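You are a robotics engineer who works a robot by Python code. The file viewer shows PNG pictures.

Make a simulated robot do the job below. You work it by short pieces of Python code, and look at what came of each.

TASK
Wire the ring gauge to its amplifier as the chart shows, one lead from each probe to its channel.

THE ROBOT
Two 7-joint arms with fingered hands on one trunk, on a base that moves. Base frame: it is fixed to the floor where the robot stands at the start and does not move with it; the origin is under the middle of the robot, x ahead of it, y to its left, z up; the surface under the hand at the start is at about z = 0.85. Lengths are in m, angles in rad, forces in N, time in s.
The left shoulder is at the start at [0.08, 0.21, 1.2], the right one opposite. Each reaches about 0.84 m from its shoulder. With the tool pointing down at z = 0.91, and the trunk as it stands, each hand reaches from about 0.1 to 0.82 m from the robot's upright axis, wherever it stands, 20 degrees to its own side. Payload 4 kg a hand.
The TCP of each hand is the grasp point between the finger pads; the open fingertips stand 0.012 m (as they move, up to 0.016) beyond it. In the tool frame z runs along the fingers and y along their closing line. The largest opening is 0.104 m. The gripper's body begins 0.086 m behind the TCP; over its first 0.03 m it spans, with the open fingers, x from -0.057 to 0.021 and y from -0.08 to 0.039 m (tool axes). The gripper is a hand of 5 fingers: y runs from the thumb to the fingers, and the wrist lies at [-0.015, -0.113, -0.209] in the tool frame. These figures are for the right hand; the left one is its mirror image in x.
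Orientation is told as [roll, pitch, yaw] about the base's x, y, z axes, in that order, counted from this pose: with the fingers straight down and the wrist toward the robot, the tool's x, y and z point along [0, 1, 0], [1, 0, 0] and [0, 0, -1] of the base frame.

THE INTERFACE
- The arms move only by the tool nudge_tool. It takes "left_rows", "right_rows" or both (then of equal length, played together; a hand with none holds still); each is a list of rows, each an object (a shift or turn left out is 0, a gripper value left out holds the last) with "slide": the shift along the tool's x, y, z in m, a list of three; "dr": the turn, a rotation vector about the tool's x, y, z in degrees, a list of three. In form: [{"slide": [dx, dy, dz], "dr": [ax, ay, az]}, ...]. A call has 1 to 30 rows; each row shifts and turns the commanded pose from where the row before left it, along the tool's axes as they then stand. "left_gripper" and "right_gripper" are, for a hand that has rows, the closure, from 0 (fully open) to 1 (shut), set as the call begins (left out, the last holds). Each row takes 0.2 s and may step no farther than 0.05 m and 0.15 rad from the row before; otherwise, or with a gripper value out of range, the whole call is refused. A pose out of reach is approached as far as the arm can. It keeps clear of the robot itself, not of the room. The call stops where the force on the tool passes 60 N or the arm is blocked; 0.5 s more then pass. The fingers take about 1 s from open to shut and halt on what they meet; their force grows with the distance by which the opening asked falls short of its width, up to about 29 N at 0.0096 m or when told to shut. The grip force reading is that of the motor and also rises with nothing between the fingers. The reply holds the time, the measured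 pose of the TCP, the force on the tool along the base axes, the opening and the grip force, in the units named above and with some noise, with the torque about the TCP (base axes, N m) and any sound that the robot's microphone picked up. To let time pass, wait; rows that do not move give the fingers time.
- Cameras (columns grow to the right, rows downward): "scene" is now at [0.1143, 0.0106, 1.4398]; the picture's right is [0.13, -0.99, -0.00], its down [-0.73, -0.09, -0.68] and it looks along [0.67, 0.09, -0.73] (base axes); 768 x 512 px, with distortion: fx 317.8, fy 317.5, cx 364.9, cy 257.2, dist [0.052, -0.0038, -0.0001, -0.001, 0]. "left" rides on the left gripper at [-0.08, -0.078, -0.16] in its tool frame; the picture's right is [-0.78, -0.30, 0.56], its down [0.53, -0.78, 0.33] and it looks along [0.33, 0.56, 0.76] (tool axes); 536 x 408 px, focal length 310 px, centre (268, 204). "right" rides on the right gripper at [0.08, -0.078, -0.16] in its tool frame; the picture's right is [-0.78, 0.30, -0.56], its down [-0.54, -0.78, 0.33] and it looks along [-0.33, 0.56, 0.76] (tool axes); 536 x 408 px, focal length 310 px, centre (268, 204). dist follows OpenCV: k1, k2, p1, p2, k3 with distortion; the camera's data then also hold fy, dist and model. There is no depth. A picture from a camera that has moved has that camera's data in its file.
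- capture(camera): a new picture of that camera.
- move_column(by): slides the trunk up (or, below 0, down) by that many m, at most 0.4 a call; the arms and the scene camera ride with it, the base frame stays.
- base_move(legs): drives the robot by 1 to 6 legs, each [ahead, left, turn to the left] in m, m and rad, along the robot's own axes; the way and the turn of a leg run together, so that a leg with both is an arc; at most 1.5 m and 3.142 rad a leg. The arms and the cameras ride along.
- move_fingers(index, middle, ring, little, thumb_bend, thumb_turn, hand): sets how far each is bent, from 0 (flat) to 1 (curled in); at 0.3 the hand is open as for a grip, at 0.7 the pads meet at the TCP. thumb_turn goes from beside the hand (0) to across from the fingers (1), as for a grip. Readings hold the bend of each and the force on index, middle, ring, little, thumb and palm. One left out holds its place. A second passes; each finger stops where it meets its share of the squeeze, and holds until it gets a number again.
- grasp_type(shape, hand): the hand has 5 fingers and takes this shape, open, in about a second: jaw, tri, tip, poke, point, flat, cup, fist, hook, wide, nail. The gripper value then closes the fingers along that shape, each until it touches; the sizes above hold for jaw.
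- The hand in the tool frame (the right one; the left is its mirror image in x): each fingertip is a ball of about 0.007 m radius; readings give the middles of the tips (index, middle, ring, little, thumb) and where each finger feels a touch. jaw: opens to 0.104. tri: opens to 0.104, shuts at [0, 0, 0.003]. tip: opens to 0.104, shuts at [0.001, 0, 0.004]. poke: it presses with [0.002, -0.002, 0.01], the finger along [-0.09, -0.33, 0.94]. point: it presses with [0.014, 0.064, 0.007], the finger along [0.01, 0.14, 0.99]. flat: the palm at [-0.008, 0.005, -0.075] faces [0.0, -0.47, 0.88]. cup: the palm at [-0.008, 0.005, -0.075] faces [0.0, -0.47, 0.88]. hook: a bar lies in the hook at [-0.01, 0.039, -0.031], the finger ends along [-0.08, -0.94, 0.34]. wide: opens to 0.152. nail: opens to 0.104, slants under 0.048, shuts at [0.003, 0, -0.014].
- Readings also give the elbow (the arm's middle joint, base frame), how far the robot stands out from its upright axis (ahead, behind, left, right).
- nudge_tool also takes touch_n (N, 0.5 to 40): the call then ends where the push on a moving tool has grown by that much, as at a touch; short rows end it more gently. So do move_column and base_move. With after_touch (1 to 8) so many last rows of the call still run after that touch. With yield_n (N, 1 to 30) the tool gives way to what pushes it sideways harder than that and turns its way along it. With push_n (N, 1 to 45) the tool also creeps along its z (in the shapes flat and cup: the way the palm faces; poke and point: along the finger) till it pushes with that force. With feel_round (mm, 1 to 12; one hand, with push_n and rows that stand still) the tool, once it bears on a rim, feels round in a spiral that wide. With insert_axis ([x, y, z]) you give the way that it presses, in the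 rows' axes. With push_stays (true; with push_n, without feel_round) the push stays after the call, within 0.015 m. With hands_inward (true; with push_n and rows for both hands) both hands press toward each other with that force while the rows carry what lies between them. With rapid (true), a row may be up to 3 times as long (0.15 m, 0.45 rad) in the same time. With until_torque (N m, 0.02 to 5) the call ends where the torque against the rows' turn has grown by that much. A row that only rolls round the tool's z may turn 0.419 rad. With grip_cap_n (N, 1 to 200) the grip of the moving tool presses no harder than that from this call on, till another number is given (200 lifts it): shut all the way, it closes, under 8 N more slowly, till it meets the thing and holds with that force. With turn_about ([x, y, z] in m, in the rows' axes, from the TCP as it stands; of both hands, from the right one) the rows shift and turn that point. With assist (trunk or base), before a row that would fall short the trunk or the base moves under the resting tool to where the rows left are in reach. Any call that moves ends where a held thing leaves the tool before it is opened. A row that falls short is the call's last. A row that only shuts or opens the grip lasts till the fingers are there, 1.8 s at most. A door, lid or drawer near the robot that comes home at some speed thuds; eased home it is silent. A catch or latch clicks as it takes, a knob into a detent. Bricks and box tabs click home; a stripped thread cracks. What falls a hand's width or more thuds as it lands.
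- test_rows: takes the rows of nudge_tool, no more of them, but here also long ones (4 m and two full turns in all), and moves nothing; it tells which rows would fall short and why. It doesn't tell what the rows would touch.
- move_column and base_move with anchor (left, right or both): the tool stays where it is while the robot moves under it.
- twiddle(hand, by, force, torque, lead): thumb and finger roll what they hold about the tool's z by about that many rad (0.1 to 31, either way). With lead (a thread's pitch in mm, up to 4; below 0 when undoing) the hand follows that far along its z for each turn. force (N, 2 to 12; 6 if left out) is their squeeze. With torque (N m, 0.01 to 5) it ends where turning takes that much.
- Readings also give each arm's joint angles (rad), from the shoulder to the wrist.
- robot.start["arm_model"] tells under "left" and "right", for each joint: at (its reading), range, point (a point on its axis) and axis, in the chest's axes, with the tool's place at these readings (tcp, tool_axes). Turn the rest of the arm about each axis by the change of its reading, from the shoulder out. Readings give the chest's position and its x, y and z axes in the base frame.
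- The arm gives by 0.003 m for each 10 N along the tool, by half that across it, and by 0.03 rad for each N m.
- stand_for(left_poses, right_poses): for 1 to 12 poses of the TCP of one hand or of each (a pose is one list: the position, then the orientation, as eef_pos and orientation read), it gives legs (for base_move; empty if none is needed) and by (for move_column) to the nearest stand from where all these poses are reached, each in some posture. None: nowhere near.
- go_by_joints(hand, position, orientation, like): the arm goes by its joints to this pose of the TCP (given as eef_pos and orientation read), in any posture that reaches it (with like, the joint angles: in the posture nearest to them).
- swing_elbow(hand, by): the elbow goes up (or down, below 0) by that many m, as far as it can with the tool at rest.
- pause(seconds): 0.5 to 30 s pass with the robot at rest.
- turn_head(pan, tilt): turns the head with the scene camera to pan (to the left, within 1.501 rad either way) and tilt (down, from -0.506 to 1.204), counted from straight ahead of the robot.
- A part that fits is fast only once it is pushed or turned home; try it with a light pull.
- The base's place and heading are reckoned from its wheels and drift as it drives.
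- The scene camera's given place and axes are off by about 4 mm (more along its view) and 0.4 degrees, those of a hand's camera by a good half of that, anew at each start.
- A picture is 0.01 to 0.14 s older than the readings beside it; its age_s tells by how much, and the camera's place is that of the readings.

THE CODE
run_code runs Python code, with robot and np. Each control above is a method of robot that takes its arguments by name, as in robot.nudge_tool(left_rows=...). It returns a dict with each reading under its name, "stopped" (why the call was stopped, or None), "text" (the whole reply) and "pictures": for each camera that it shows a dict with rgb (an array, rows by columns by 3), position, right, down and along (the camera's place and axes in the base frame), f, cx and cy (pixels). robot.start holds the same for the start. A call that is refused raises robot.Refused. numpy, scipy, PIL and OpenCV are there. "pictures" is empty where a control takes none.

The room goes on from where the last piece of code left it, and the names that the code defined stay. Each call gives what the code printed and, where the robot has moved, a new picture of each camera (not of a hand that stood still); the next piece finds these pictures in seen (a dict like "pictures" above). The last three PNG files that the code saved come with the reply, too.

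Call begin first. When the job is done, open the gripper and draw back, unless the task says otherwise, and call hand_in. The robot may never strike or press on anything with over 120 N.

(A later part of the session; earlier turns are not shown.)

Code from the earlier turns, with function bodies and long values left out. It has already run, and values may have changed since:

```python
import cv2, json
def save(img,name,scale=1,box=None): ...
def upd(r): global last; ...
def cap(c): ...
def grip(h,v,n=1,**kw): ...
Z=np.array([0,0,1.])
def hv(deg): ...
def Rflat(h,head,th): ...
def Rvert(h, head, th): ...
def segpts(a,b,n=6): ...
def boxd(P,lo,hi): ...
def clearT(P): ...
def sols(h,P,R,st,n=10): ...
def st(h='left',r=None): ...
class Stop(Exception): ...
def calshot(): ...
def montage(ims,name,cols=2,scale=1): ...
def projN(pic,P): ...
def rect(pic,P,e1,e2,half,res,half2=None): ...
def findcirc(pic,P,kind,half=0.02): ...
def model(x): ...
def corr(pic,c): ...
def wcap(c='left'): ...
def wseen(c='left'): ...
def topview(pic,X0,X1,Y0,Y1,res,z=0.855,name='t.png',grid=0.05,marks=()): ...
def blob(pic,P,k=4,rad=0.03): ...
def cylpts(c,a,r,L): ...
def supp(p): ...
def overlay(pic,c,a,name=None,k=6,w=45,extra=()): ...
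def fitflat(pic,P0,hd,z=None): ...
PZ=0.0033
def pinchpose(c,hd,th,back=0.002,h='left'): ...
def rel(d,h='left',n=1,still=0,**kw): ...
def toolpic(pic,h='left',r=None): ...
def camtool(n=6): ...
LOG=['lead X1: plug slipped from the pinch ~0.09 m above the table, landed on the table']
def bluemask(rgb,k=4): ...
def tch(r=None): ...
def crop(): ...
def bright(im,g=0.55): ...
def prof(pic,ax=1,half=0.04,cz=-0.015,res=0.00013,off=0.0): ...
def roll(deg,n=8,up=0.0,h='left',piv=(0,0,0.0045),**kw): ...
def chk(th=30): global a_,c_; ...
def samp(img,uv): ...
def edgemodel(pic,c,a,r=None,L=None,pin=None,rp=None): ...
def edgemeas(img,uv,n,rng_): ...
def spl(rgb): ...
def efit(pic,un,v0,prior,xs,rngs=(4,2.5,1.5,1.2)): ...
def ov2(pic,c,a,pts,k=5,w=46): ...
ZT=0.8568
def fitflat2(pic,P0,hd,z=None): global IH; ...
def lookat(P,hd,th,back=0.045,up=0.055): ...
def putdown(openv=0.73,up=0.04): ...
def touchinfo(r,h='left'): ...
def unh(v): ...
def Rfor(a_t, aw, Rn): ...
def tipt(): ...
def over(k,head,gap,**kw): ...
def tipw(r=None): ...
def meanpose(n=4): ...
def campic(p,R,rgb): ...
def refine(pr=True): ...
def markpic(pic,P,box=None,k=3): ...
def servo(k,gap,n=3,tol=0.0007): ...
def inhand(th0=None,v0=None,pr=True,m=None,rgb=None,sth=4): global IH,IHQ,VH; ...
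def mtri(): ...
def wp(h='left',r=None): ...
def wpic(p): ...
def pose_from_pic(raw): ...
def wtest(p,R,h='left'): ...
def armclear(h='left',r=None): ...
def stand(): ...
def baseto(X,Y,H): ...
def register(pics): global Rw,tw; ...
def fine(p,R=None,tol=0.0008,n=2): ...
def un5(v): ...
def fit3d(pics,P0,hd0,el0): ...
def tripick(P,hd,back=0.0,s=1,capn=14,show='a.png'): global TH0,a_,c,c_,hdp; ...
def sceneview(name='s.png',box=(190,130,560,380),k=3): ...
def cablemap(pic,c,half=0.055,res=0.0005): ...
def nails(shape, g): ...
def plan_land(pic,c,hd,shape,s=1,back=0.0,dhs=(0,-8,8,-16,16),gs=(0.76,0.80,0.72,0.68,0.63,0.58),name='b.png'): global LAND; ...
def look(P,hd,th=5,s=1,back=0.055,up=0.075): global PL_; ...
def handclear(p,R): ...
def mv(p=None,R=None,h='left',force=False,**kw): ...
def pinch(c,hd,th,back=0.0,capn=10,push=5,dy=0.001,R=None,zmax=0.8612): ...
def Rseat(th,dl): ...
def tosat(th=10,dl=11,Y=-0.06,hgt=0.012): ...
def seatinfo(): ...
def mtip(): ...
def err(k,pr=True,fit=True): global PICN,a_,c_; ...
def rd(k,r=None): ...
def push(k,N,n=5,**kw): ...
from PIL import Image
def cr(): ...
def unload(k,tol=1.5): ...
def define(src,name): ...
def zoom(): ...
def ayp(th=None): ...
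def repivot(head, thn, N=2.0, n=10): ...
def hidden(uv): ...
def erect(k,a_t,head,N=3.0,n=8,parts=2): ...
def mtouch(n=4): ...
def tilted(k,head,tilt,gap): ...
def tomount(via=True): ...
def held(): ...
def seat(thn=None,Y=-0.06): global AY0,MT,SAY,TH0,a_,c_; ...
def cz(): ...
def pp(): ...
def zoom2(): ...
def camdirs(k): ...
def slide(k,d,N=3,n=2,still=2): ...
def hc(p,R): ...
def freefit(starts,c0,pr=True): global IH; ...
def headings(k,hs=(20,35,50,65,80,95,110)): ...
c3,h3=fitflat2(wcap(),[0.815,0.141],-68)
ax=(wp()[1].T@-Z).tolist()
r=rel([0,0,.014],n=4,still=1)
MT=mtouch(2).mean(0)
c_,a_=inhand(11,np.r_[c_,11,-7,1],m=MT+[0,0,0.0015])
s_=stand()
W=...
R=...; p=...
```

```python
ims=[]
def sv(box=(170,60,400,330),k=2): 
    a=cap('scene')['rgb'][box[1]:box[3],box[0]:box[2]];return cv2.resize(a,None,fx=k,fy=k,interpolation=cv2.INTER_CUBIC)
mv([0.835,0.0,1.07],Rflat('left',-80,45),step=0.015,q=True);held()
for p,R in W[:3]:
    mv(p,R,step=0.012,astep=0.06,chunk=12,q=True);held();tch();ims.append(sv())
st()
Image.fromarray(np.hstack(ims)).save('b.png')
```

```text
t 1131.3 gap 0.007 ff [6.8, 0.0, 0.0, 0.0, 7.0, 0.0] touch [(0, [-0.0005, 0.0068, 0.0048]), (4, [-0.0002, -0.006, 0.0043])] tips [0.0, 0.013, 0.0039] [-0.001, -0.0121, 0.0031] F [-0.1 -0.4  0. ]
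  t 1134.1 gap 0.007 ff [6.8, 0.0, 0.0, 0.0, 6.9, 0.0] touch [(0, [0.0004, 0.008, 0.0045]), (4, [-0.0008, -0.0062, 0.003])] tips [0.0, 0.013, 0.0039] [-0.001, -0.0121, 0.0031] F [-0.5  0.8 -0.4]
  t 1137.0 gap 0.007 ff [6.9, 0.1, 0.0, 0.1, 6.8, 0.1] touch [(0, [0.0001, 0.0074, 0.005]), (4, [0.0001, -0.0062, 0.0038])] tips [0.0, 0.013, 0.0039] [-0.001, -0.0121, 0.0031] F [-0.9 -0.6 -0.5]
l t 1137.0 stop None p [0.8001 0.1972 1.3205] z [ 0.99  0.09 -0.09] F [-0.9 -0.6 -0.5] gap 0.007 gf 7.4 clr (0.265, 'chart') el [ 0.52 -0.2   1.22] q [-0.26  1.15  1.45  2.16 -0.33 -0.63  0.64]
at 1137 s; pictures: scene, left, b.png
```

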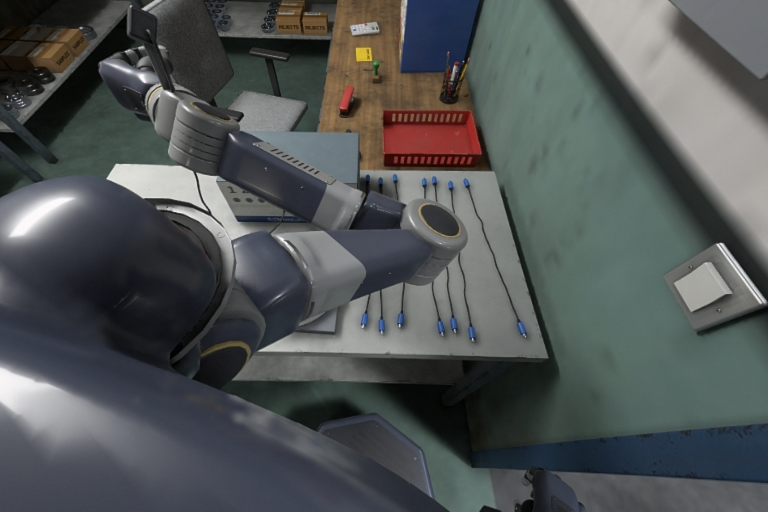

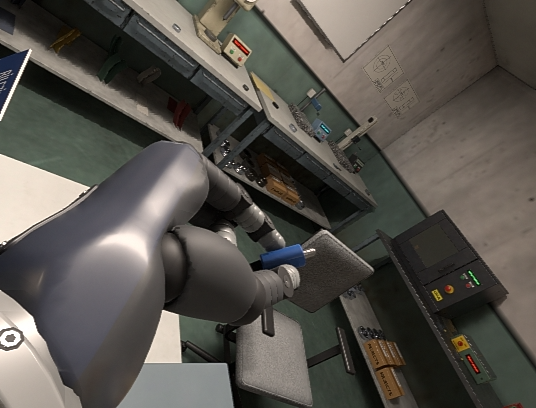

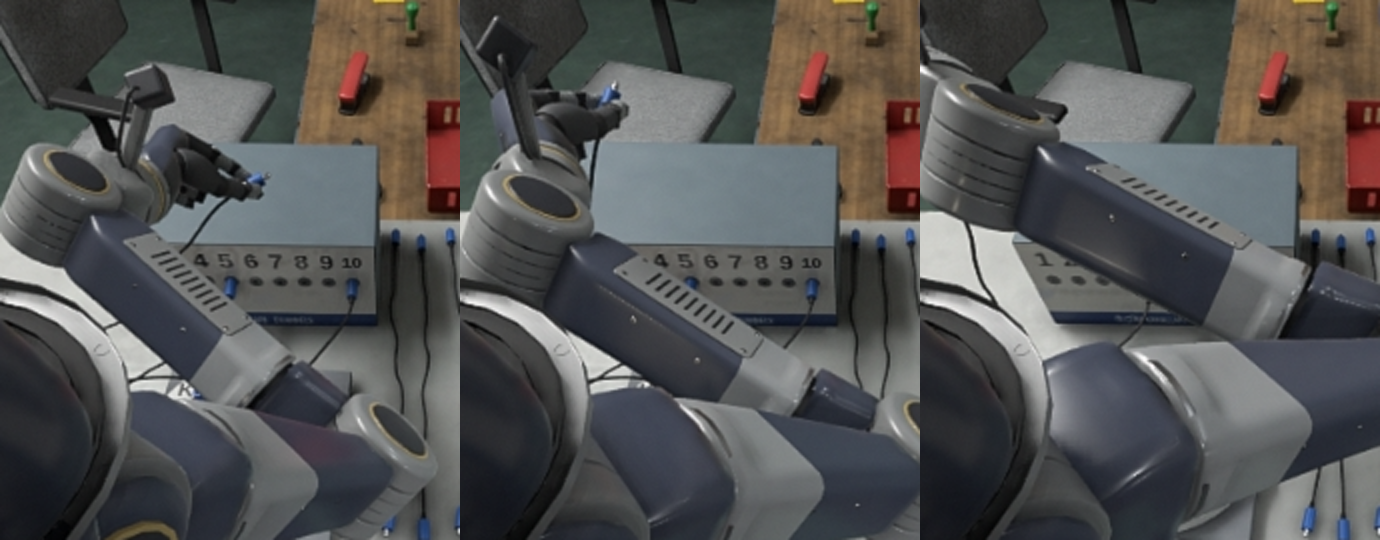

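```python
ims=[]
mv([0.80,0.21,1.35],Rflat('left',8,88),step=0.005,astep=0.06,chunk=12,q=True);held();ims.append(sv((130,20,330,290)))
mv([0.80,0.21,1.39],Rflat('left',10,90),step=0.005,astep=0.06,chunk=12,q=True);held()
upd(robot.pause(seconds=2));ims.append(sv((130,20,330,290)))
upd(robot.pause(seconds=0.7));ims.append(sv((130,20,330,290)))
tch();Image.fromarray(np.hstack(ims)).save('b.png')
```

```text
t 1146.1 gap 0.0079 ff [6.9, 0.0, 0.0, 0.1, 7.0, 0.0] touch [(0, [-0.0004, 0.008, 0.0056]), (4, [0.0007, -0.006, 0.0039])] tips [0.0, 0.013, 0.0039] [0.0004, -0.0113, 0.0033] F [-0.4  0.2 -0.2]
at 1146 s; pictures: scene, left, b.png
```

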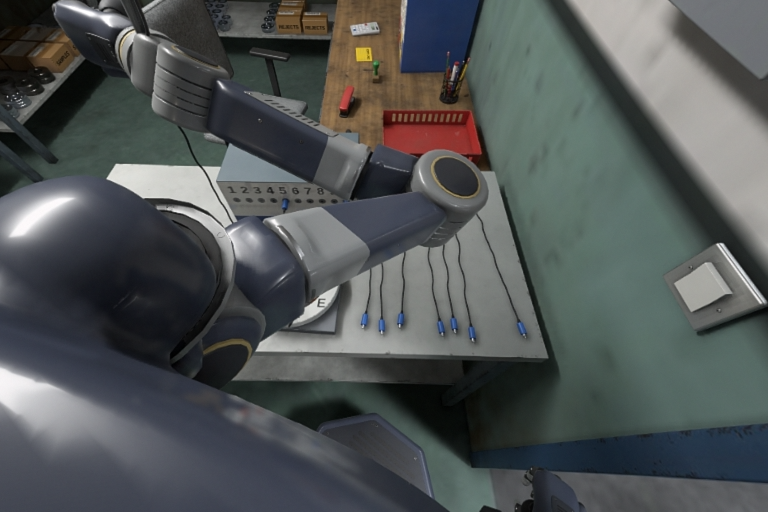

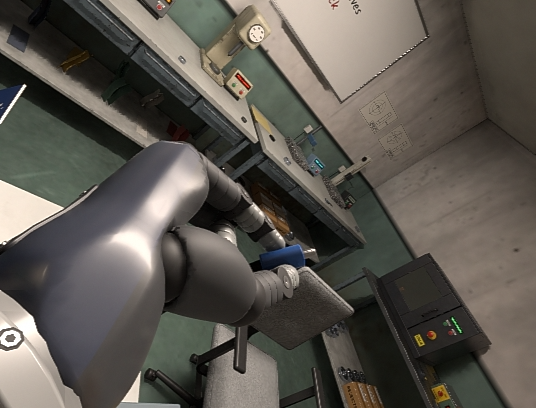

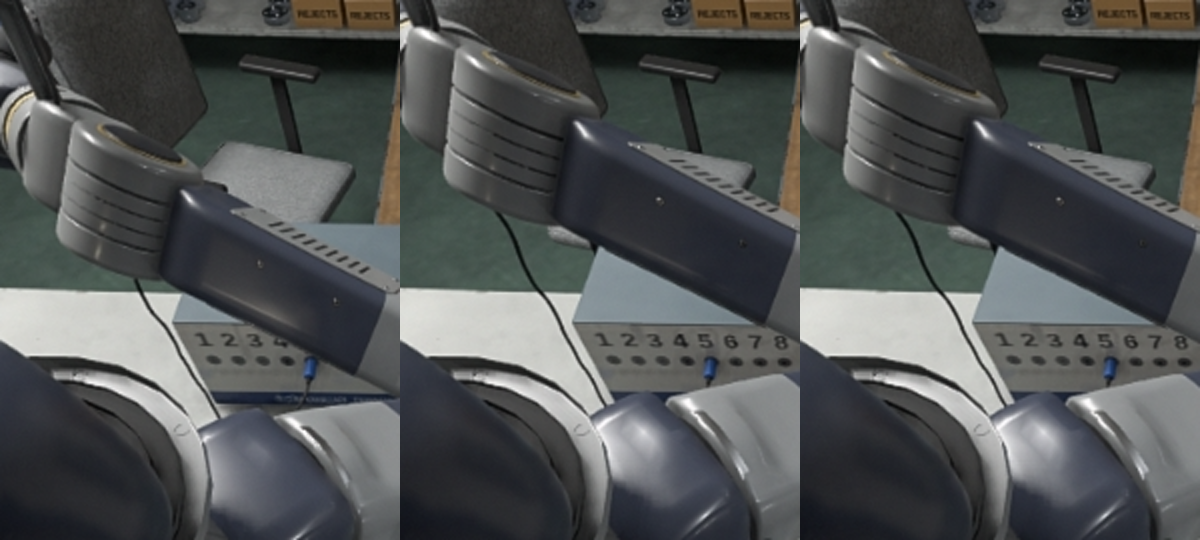

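```python
mv([0.818,0.25,1.365],step=0.004,chunk=15,q=True);upd(robot.pause(seconds=1.5))
mv([0.816,0.25,1.343],step=0.003,chunk=15,q=True)
mv([0.75,0.245,1.30],step=0.004,chunk=20,q=True);held()
mv([0.70,0.22,1.24],Rflat('left',-10,75),step=0.008,astep=0.05,chunk=20,q=True);held();st()
i0=sv((130,60,330,330))
mv([0.68,0.14,1.17],Rflat('left',-30,45),step=0.01,astep=0.06,chunk=20,q=True);held()
mv([0.70,0.10,1.10],Rflat('left',-35,15),step=0.01,astep=0.06,chunk=20,q=True);held();st()
pic=wcap();topview(pic,0.6,0.92,0.0,0.45,0.0007,name='t.png');save(i0,'b.png')
```

```text
l t 1160.8 stop None p [0.6985 0.2198 1.2372] z [ 0.95 -0.16 -0.26] F [-0.7 -0.1 -0.3] gap 0.0077 gf 7.4 clr (0.24, 'table') el [ 0.48 -0.09  1.09] q [ 0.01  0.54  1.66  2.37  0.39 -1.29  0.6 ]
l t 1165.8 stop None p [0.702  0.0962 1.0979] z [ 0.21 -0.15 -0.97] F [-0.1  0.  -1.2] gap 0.0078 gf 7.0 clr (0.22, 'table') el [ 0.42 -0.06  1.06] q [-0.07  0.37  0.91  2.23 -0.49 -1.73  0.47]
at 1166 s; pictures: scene, left, t.png, b.png
```

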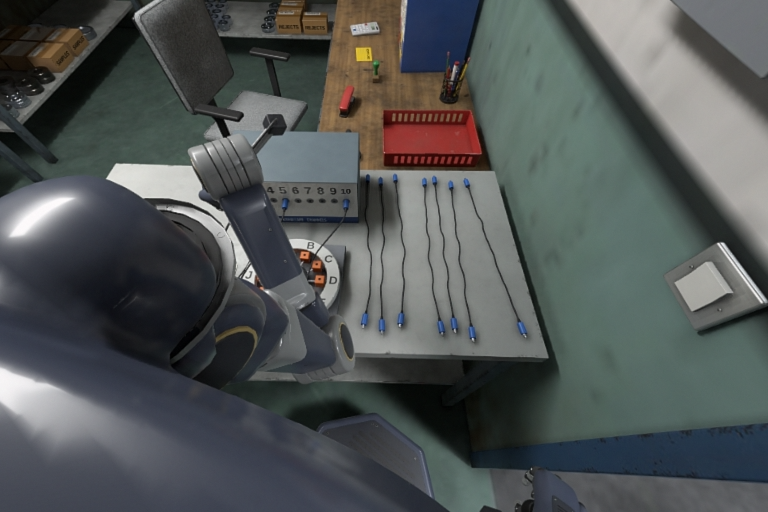

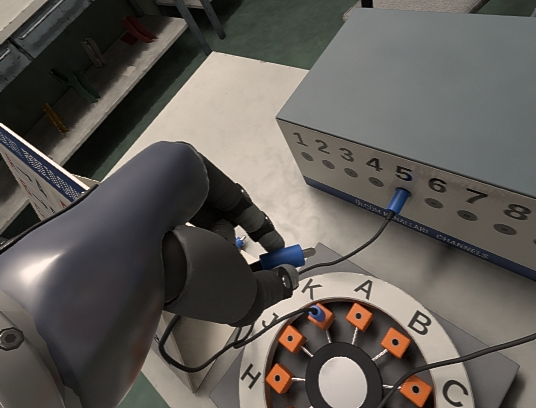

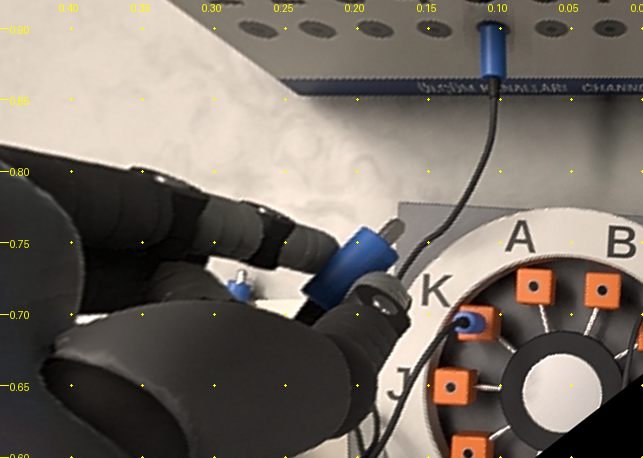

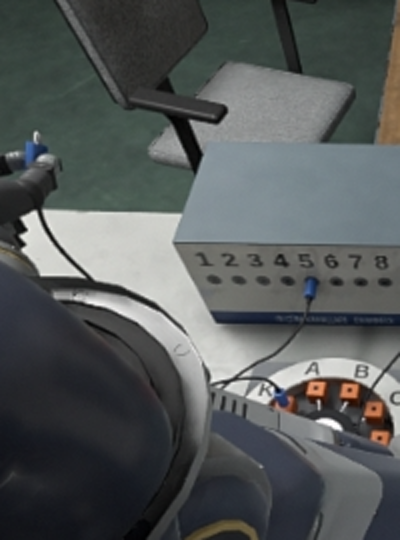

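```python
mv([0.69,0.12,1.10],Rflat('left',25,20),step=0.01,astep=0.08,chunk=20,q=True);held();st()
pic=wcap();topview(pic,0.55,0.92,0.05,0.45,0.0006,name='t.png')
```

```text
l t 1169.1 stop None p [0.6895 0.1222 1.1006] z [ 0.31  0.15 -0.94] F [0.1 0.4 0.3] gap 0.0078 gf 6.6 clr (0.251, 'table') el [ 0.46 -0.13  1.1 ] q [-0.29  0.65  1.    1.95 -1.35 -1.78  1.38]
at 1169 s; pictures: scene, left, t.png
```

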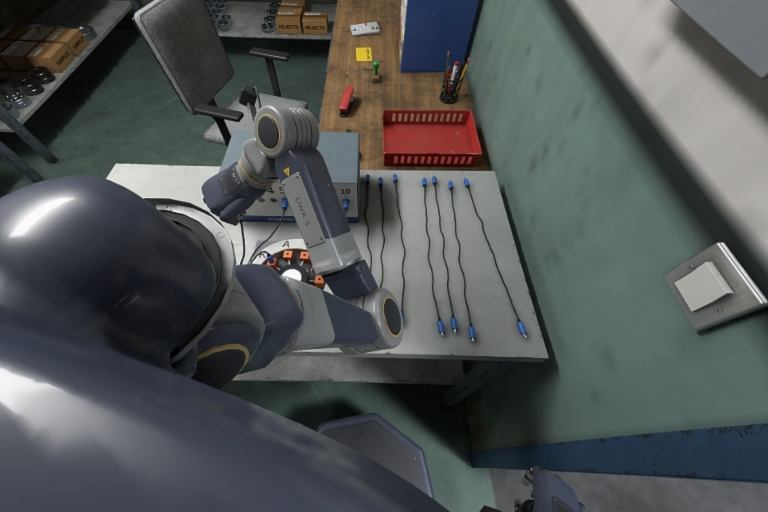

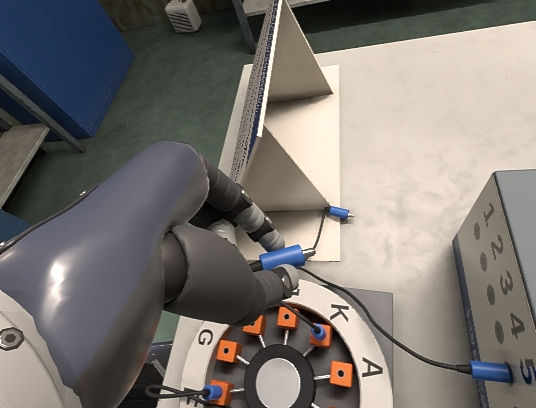

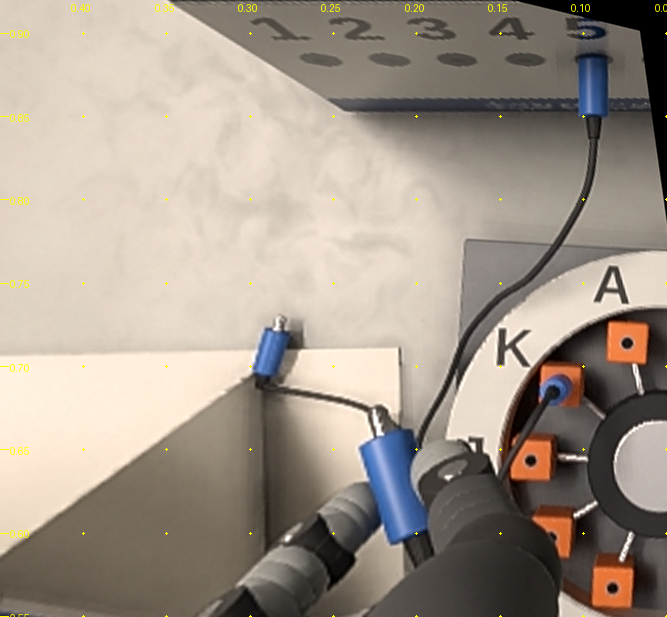

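```python
mv([0.73,0.20,1.22],Rflat('left',5,65),step=0.012,astep=0.07,chunk=20,q=True);held()
mv([0.76,0.25,1.33],Rflat('left',10,88),step=0.008,astep=0.07,chunk=20,q=True);held()
mv([0.78,0.25,1.385],Rflat('left',10,90),step=0.005,chunk=20,q=True);held()
mv([0.835,0.245,1.38],step=0.004,chunk=20,q=True);upd(robot.pause(seconds=2));i0=sv((130,60,330,330))
mv([0.835,0.245,1.343],step=0.003,chunk=15,q=True)
mv([0.795,0.245,1.30],step=0.004,chunk=20,q=True);held()
mv([0.775,0.23,1.21],Rflat('left',10,70),step=0.008,astep=0.05,chunk=20,q=True);held();i1=sv((130,60,330,330))
mv([0.75,0.15,1.12],Rflat('left',20,25),step=0.008,astep=0.06,chunk=20,q=True);held();st()
pic=wcap();topview(pic,0.55,0.92,0.05,0.45,0.0006,name='t.png');Image.fromarray(np.hstack([i0,i1])).save('b.png')
```

```text
l t 1198.6 stop None p [0.7513 0.1508 1.1177] z [ 0.4   0.14 -0.91] F [0.5 0.4 0.4] gap 0.0077 gf 7.2 clr (0.277, 'chart') el [ 0.5  -0.14  1.13] q [-0.16  0.8   1.03  1.83 -1.32 -1.55  1.3 ]
at 1199 s; pictures: scene, left, t.png, b.png
```

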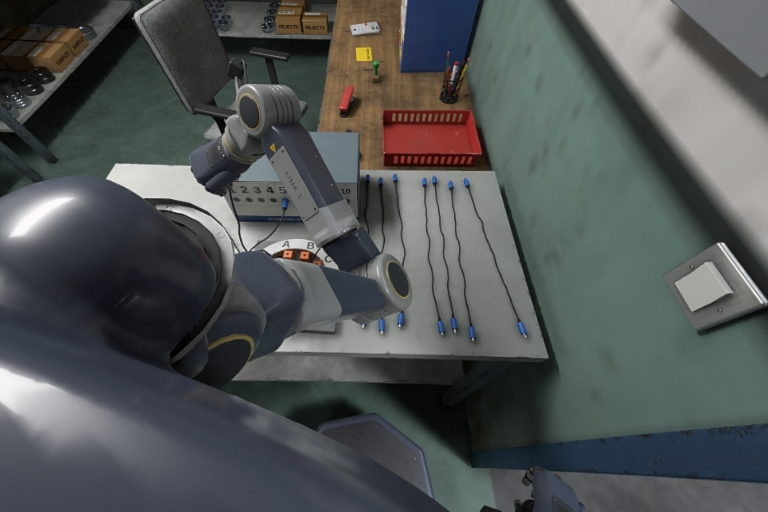

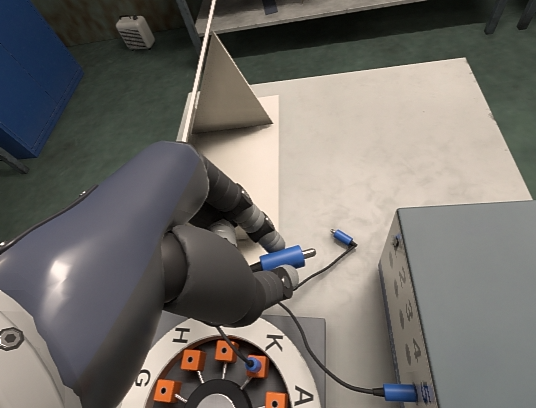

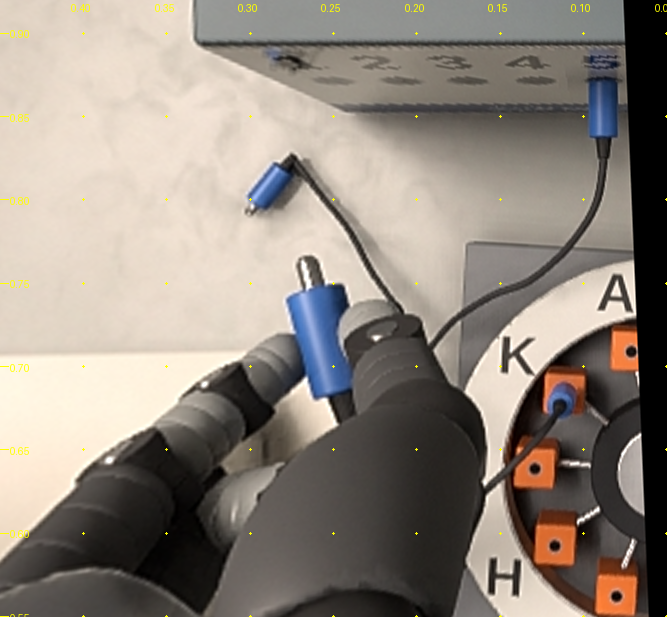

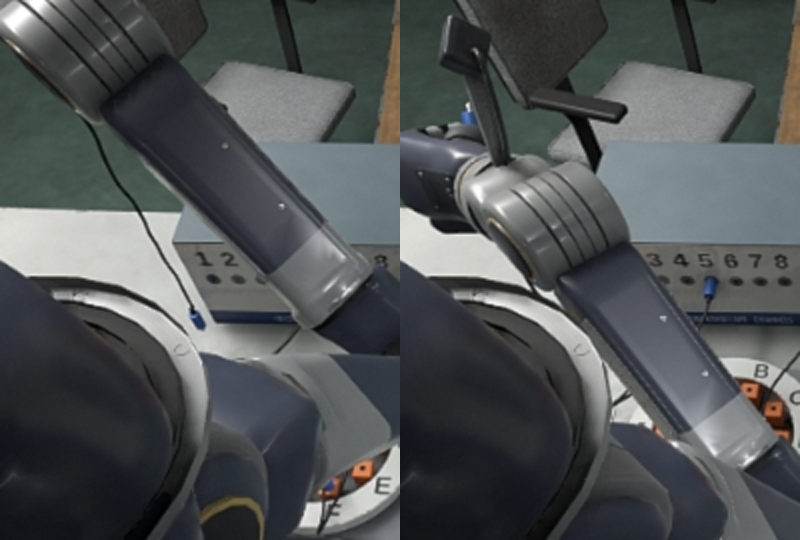

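```python
ims=[]
for P in ([0.69,0.10,1.14],[0.655,0.075,1.15]):
    mv(P,Rflat('left',22,22),step=0.008,chunk=20,q=True);held()
    pic=wcap();ims.append(topview(pic,0.65,0.90,0.12,0.40,0.0006,name=None))
st();Image.fromarray(np.hstack(ims)).save('t.png')
```

```text
l t 1203.1 stop None p [0.6539 0.0754 1.1497] z [ 0.35  0.14 -0.93] F [ 0.  -0.7 -0.5] gap 0.0077 gf 6.9 clr (0.297, 'table') el [ 0.43 -0.2   1.14] q [-0.59  0.85  1.09  2.11 -1.62 -1.74  1.28]
at 1203 s; pictures: scene, left, t.png
```

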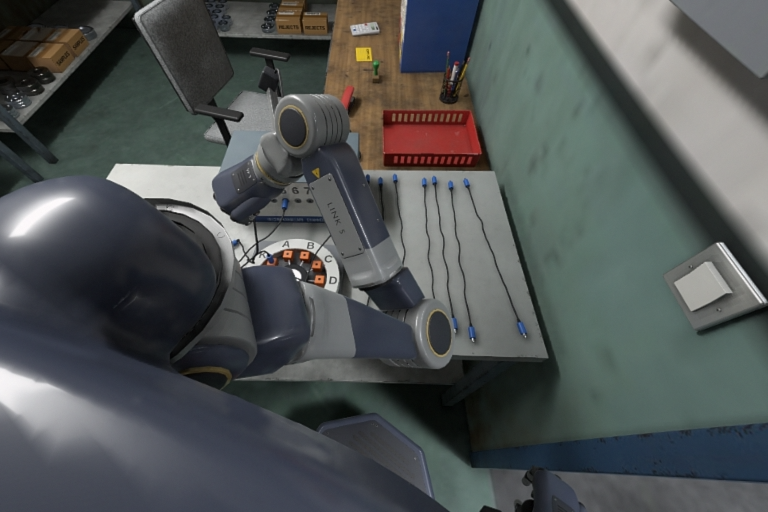

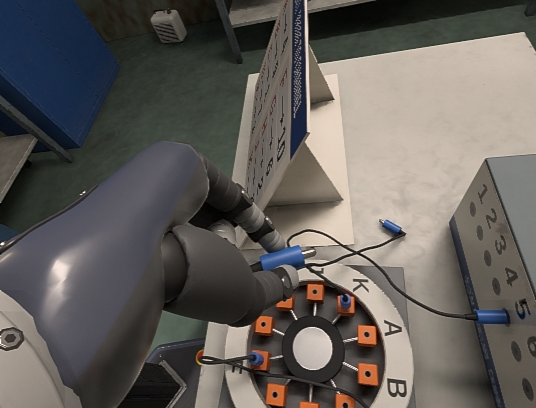

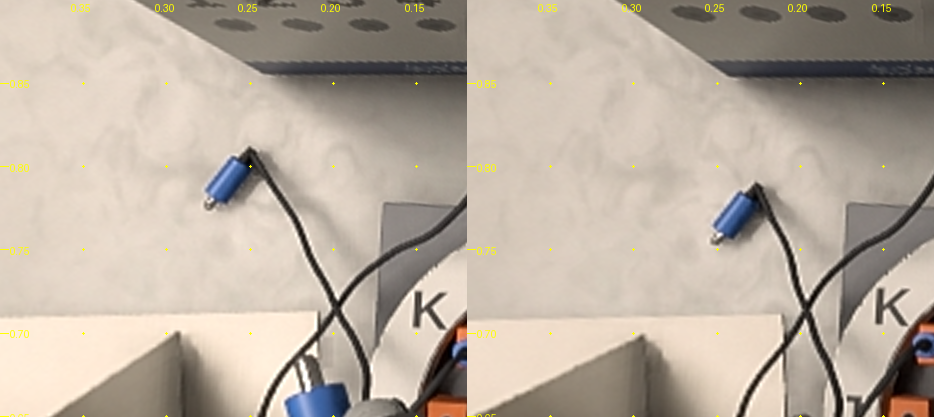

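```python
s_=stand()
for p,R in [([0.80,0.2,1.47],Rflat('left',5,95)),([0.79,0.0,1.47],Rflat('left',-20,95)),([0.77,-0.26,1.47],Rflat('left',-50,95)),([0.76,-0.27,1.34],Rflat('left',-50,90))]:
    so=sols('left',p,R,s_,8);print(p,handclear(p,R)[0],[(round(float(x[0]),2),np.round(x[1],1),round(float(x[2]),2),x[3]) for x in so[:1]])
mv([0.74,0.17,1.25],Rflat('left',10,70),step=0.012,astep=0.07,chunk=20,q=True);held()
mv([0.785,0.215,1.36],Rflat('left',8,90),step=0.008,astep=0.07,chunk=20,q=True);held()
mv([0.80,0.2,1.47],Rflat('left',5,95),step=0.008,chunk=20);held();i0=sv((130,20,480,330))
mv([0.795,0.0,1.47],Rflat('left',-20,95),step=0.01,chunk=25);held();i1=sv((130,20,480,330))
Image.fromarray(np.hstack([i0,i1])).save('b.png')
```

```text
[0.8, 0.2, 1.47] (0.2964, 'chart', 'palm2') [(0.39, array([ 0.2,  1. ,  0.6,  2.1,  2.5,  1. , -1.9]), 0.3, 'chart')]
[0.79, 0.0, 1.47] (0.3387, 'chart', 'lMCP') [(0.34, array([ 0.3,  0.9,  0. ,  2.2, -0.6, -1.5,  1.6]), 0.28, 'chart')]
[0.77, -0.26, 1.47] (0.2762, 'wall', 'tIP') [(0.55, array([-0.1,  0.9, -0.1,  2. , -0.5, -1.3,  1.8]), 0.29, 'table')]
[0.76, -0.27, 1.34] (0.2663, 'wall', 'tIP') [(0.49, array([ 0.3,  0.6, -0.7,  2.1, -0.6, -1.2,  2.2]), 0.23, 'table')]
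l t 1214.5 stop None p [0.8004 0.1984 1.4699] z [0.99 0.08 0.09] F [ 0.2 -0.3 -0.9] gap 0.0077 gf 7.2 clr (0.321, 'chart') el [ 0.59 -0.12  1.2 ] q [ 0.12  1.12  0.77  2.1  -0.66 -0.99  1.14]
l t 1219.5 stop None p [ 0.7951 -0.0006  1.4721] z [ 0.93 -0.34  0.09] F [ 0.6 -0.2 -0.5] gap 0.0077 gf 6.8 clr (0.332, 'table') el [ 0.52 -0.18  1.18] q [-0.26  1.05  0.62  2.24 -0.68 -1.17  1.18]
at 1220 s; pictures: scene, left, b.png
```

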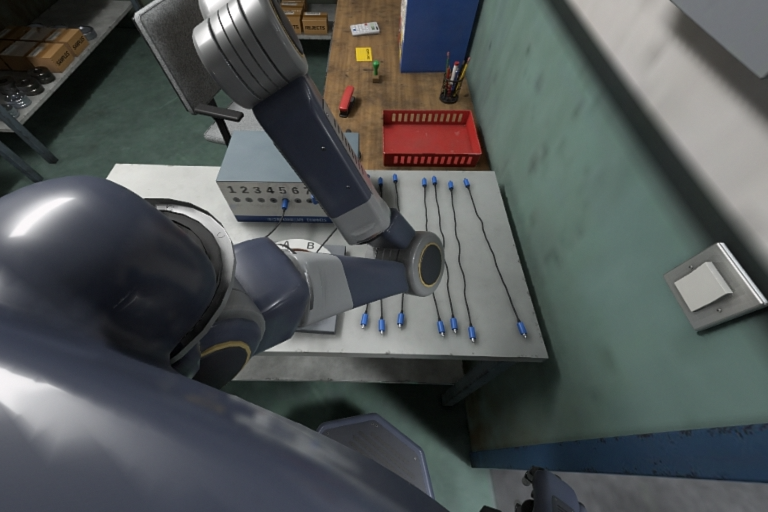

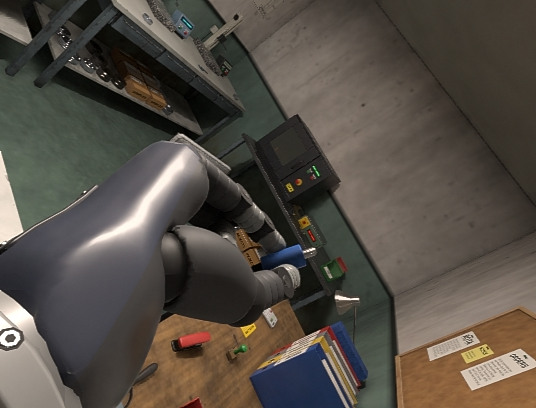

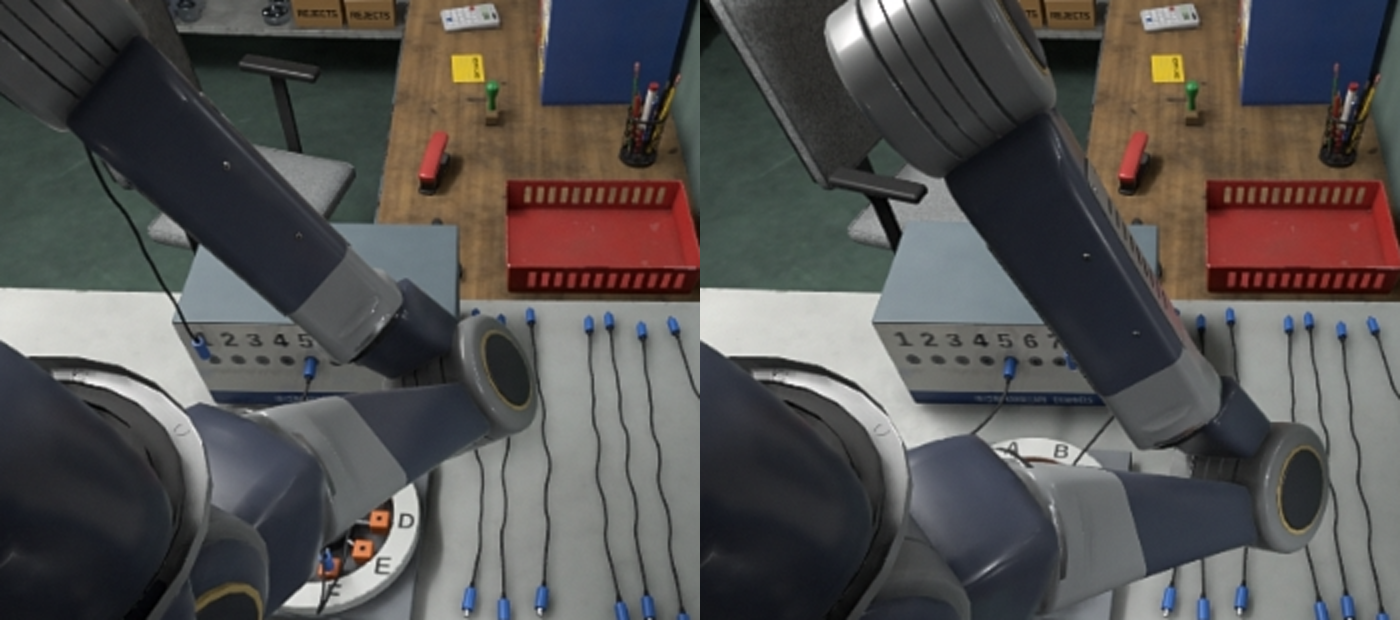

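```python
mv([0.76,-0.285,1.46],Rflat('left',-45,92),step=0.01,chunk=30);held()
mv([0.76,-0.29,1.37],step=0.006,chunk=30,q=True);upd(robot.pause(seconds=1.5))
B=(300,130,520,380);ims=[sv(B)]
mv([0.76,-0.29,1.343],step=0.003,chunk=15,q=True)
mv([0.755,-0.235,1.30],step=0.004,chunk=20,q=True);held();ims.append(sv(B))
mv([0.745,-0.15,1.21],Rflat('left',-55,65),step=0.008,astep=0.05,chunk=20,q=True);held();ims.append(sv(B))
mv([0.73,-0.08,1.11],Rflat('left',-80,20),step=0.008,astep=0.06,chunk=20,q=True);held();st()
pic=wcap();topview(pic,0.55,0.92,-0.42,0.0,0.0007,name='t.png');Image.fromarray(np.hstack(ims)).save('b.png')
```

```text
l t 1230.6 stop None p [ 0.7576 -0.2853  1.4587] z [ 0.71 -0.7   0.04] F [0.1 0.1 0.5] gap 0.0077 gf 6.5 clr (0.316, 'table') el [ 0.41 -0.21  1.16] q [-0.7   0.96  0.42  1.96 -0.96 -1.12  1.6 ]
l t 1236.5 stop stopped in row 3 (left hand): the held thing left the tool; the commanded pose is now the measured one p [ 0.7622 -0.2892  1.3669] z [ 0.71 -0.7   0.04] F [ 0.1  0.4 -0.1] gap 0.0001 gf 6.4 clr (0.255, 'table') el [ 0.39 -0.15  1.09] q [-0.75  0.63  0.5   2.   -0.97 -0.96  1.87]
Traceback (most recent call last):
  File "code176", line 4, in <module>
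    mv([0.76,-0.29,1.343],step=0.003,chunk=15,q=True)
    ~~^^^^^^^^^^^^^^^^^^^^^^^^^^^^^^^^^^^^^^^^^^^^^^^
  File "code13", line 36, in mv
    raise Stop(r['stopped'])
Stop: stopped in row 3 (left hand): the held thing left the tool; the commanded pose is now the measured one
at 1237 s; pictures: scene, left
```

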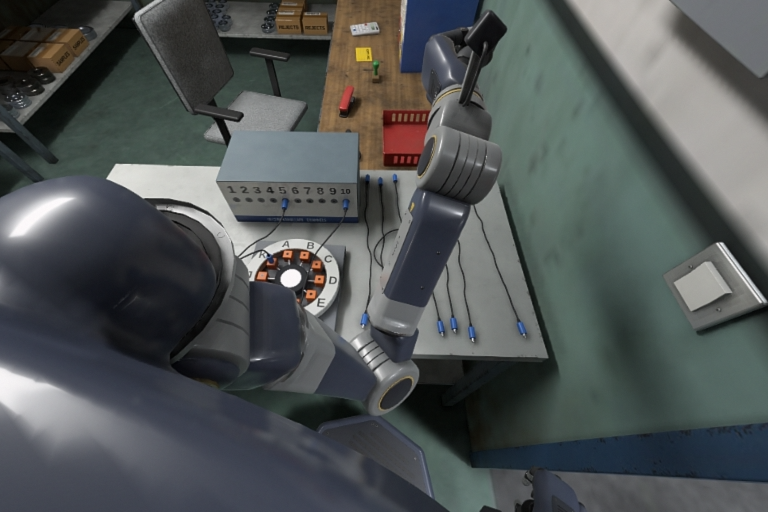

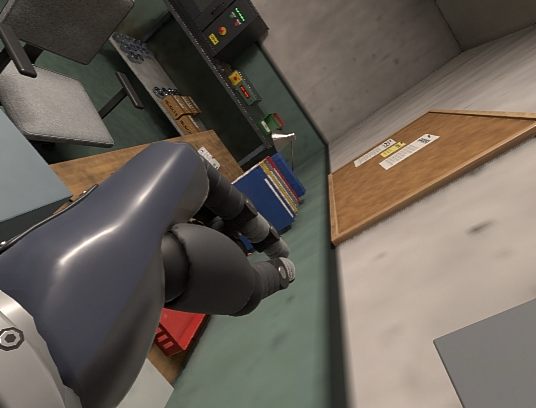

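```python
LOG.append('X3 slipped from the pinch after ~100 s hanging; upper plug fell ~0.5 m onto the table among the spare leads')
grip('left',0.76,n=1)
mv([0.73,-0.15,1.2],Rflat('left',-60,50),q=True)
mv([0.68,-0.10,1.06],Rflat('left',-75,12),q=True)
p_,R_,pic=refine();PL_=pic
topview(pic,0.50,1.0,-0.53,-0.03,0.0006,name='t.png')
```

```text
refine ['D', 'E', 'H', 9] [-0.0004 -0.0004  0.      0.0003  0.0008  0.0008] res 0.14
at 1243 s; pictures: scene, left, t.png
```

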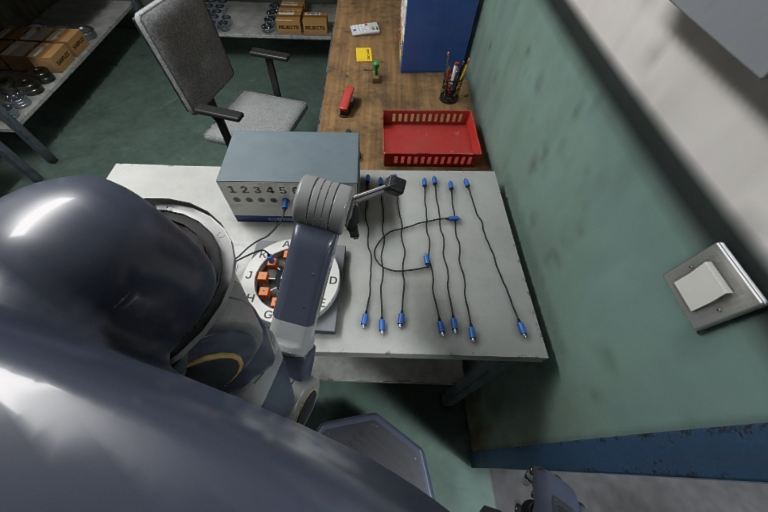

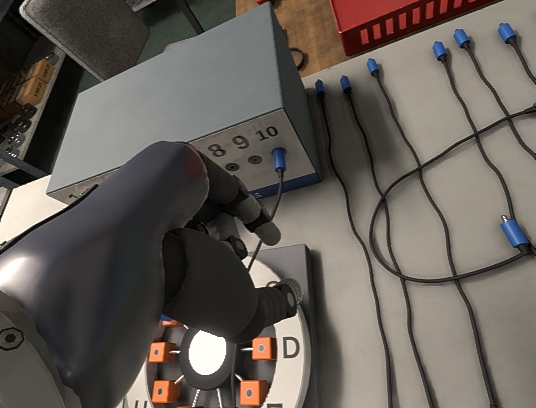

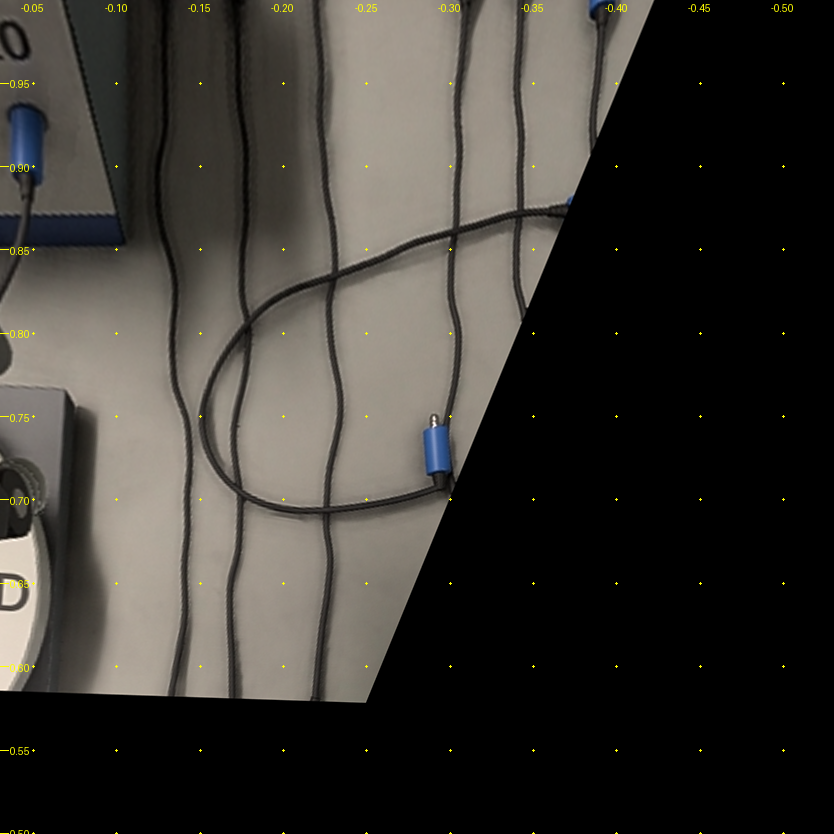

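```python
print(wtest(*pinchpose(np.array([0.872,-0.388,ZT]),-85,8)))
c,hd=look([0.872,-0.388],-82,th=8);st()
ims=[IH]
for back in (0.002,0.006,-0.004):
    print(plan_land(PL_,c,hd,'tip',back=back));ims.append(LAND)
montage(ims,'b.png',2)
```

```text
left hand would fall short: row 4 (row 4: joint 4 at its end (1 is at the shoulder); short by 0.007 m and 0.0 rad; the last pose is in reach with the trunk moved by -0.15 m; with assist the robot looks for a place from which the rows are in reach)
flat [ 0.872  -0.3777  0.8568] hd -90.5 (49, 0.22)
l t 1247.3 stop None p [ 0.8709 -0.3314  0.9286] z [ 0.02 -0.14 -0.99] F [ 0.9 -0.6 -0.3] gap 0.0254 gf 0.0 clr (0.252, 'amp') el [ 0.49 -0.15  1.13] q [-0.26  0.82  0.44  0.76 -0.69 -0.97  0.86]
land: clear 0.0 mm heading -90.5 closure 0.76
(np.float64(-90.46609718120354), 0.76, np.float64(0.0))
land: clear 3.5 mm heading -90.5 closure 0.80
(np.float64(-90.46609718120354), 0.8, np.float64(0.0035))
land: clear 0.0 mm heading -90.5 closure 0.76
(np.float64(-90.46609718120354), 0.76, np.float64(0.0))
at 1247 s; pictures: scene, left, b.png
```

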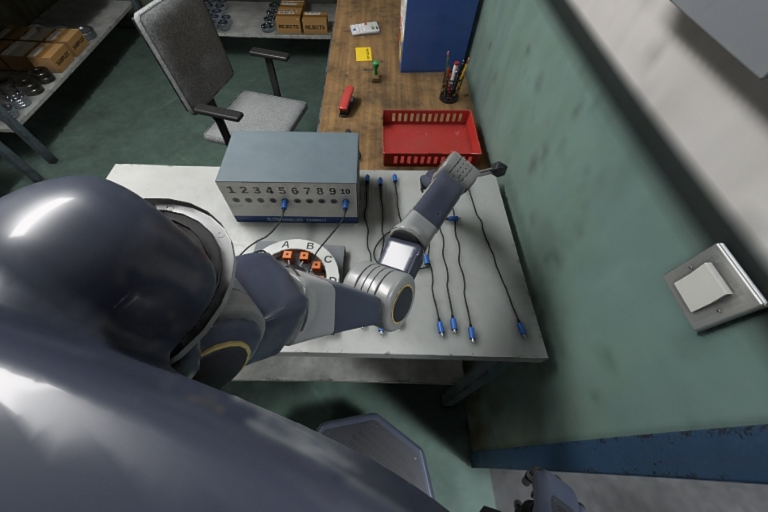

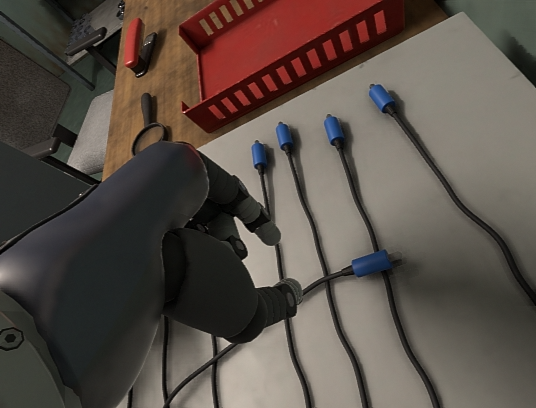

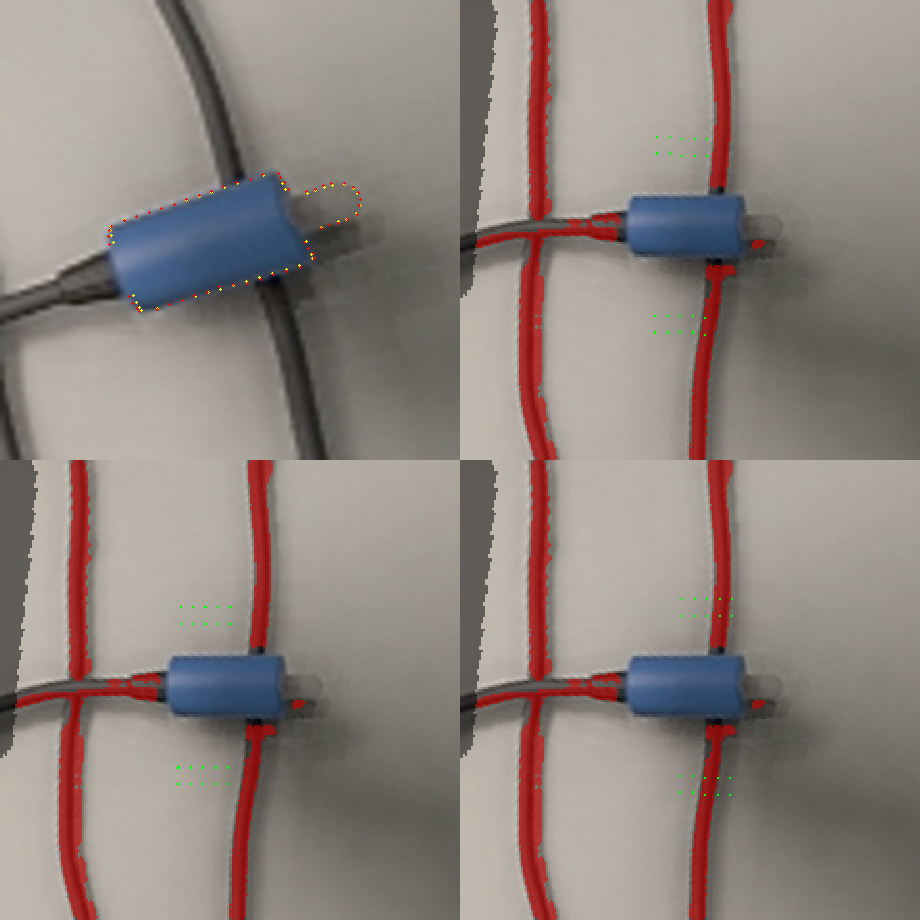

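```python
pa=PL_
mv([0.85,-0.29,0.94],Rflat('left',-90,42),q=True);pb=wcap();st()
mv([0.87,-0.345,0.91],Rflat('left',-90,42),q=True);pc=wcap();st()
v=fit3d([pa,pb,pc],[0.871,-0.378,0.860],-90,0)
c1,a1=un5(v);R=Rflat('left',v[3],42);print(wtest(c1-R[:,2]*PZ,R))
```

```text
l t 1249.6 stop None p [ 0.8504 -0.29    0.9394] z [-0.01 -0.67 -0.75] F [-0.4  0.5 -0.8] gap 0.0254 gf 0.0 clr (0.138, 'amp') el [ 0.44 -0.08  1.07] q [-0.15  0.47  0.59  1.16  0.33 -0.78  0.22]
l t 1250.6 stop None p [ 0.8693 -0.3457  0.9105] z [ 0.   -0.67 -0.75] F [-0.  -0.2 -0.7] gap 0.0254 gf 0.0 clr (0.138, 'amp') el [ 0.47 -0.1   1.09] q [-0.15  0.61  0.56  0.85  0.28 -0.58  0.22]
3d [  0.8698  -0.378    0.863  -90.7654  -4.1717] tip [ 0.8695 -0.4001  0.8646] tail [ 0.8701 -0.355   0.8613]
every row is in reach
at 1251 s; pictures: scene, left, a.png
```

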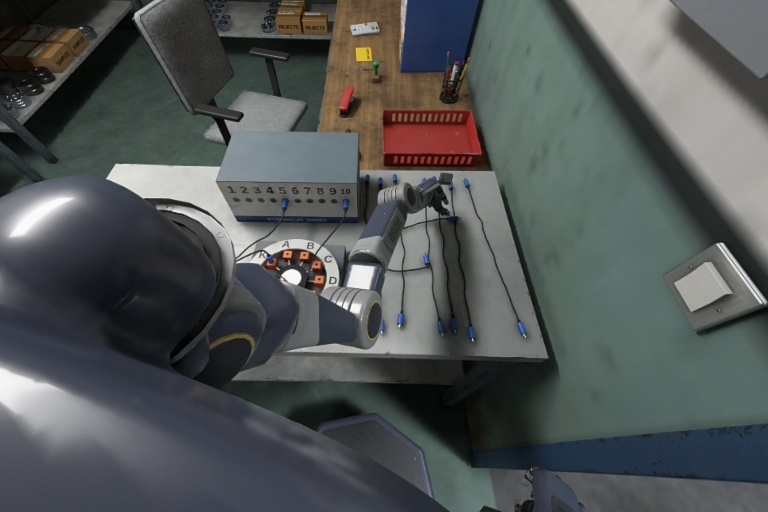

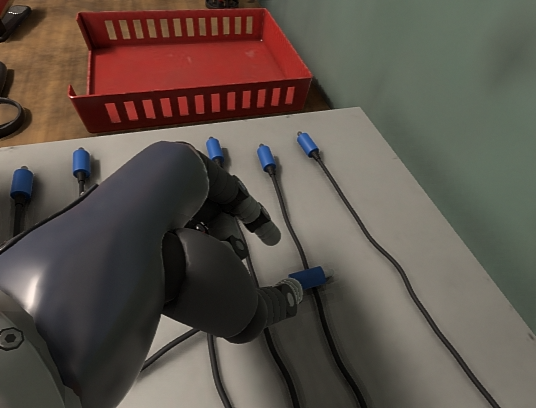

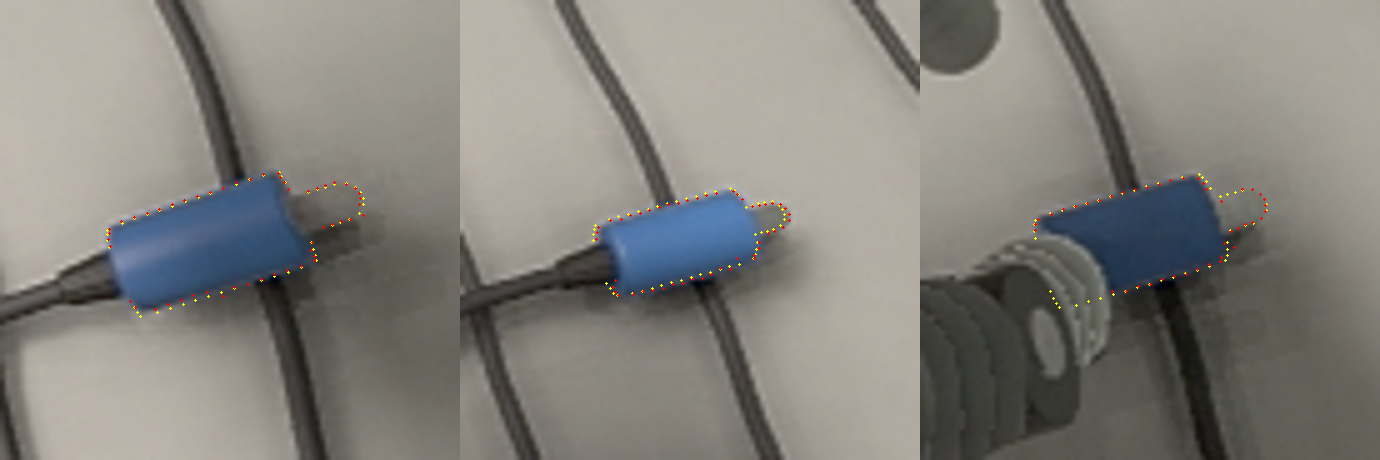

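```python
grip('left',0.79,n=1)
R=Rflat('left',-90.7,45);p=np.r_[c1[:2],0.861]-a1*0.0025-R@np.array([-0.0005,-0.001,0.0033])
print([o for o in handclear(p,R)][:2])
mv(p+[0,0,.025],R,q=True);mv(p+[0,0,.01],R,q=True);fine(p+[0,0,.01],R)
r=rel([0,0,-.014],n=7,touch_n=1.5);touchinfo(r)
v=freefit([(41,0),(45,5),(38,-5)],[0,0,0.004],pr=False);save(IH,'b.png')
```

```text
[(0.0045, 'table', 'lPIP'), (0.0939, 'amp', 'wrist')]
  pp [ 0.8729 -0.3744  0.8594] F [-0.1 -0.4  1.6] ff [0.0, 0.0, 0.1, 0.1, 0.6, 0.0] touch [(4, [0.0046, -0.021, 0.0119])] stopped in row 7 (left hand): the force on the tool changed by as much as was asked; the c
tool [-0.0045 -0.0039  0.0035 38.4222 -1.2088  1.    ] world centre [ 0.8689 -0.3776  0.8624] axis [-0.0337 -0.9921  0.1211] tip [ 0.8682 -0.3996  0.8651]
at 1256 s; pictures: scene, left, b.png
```

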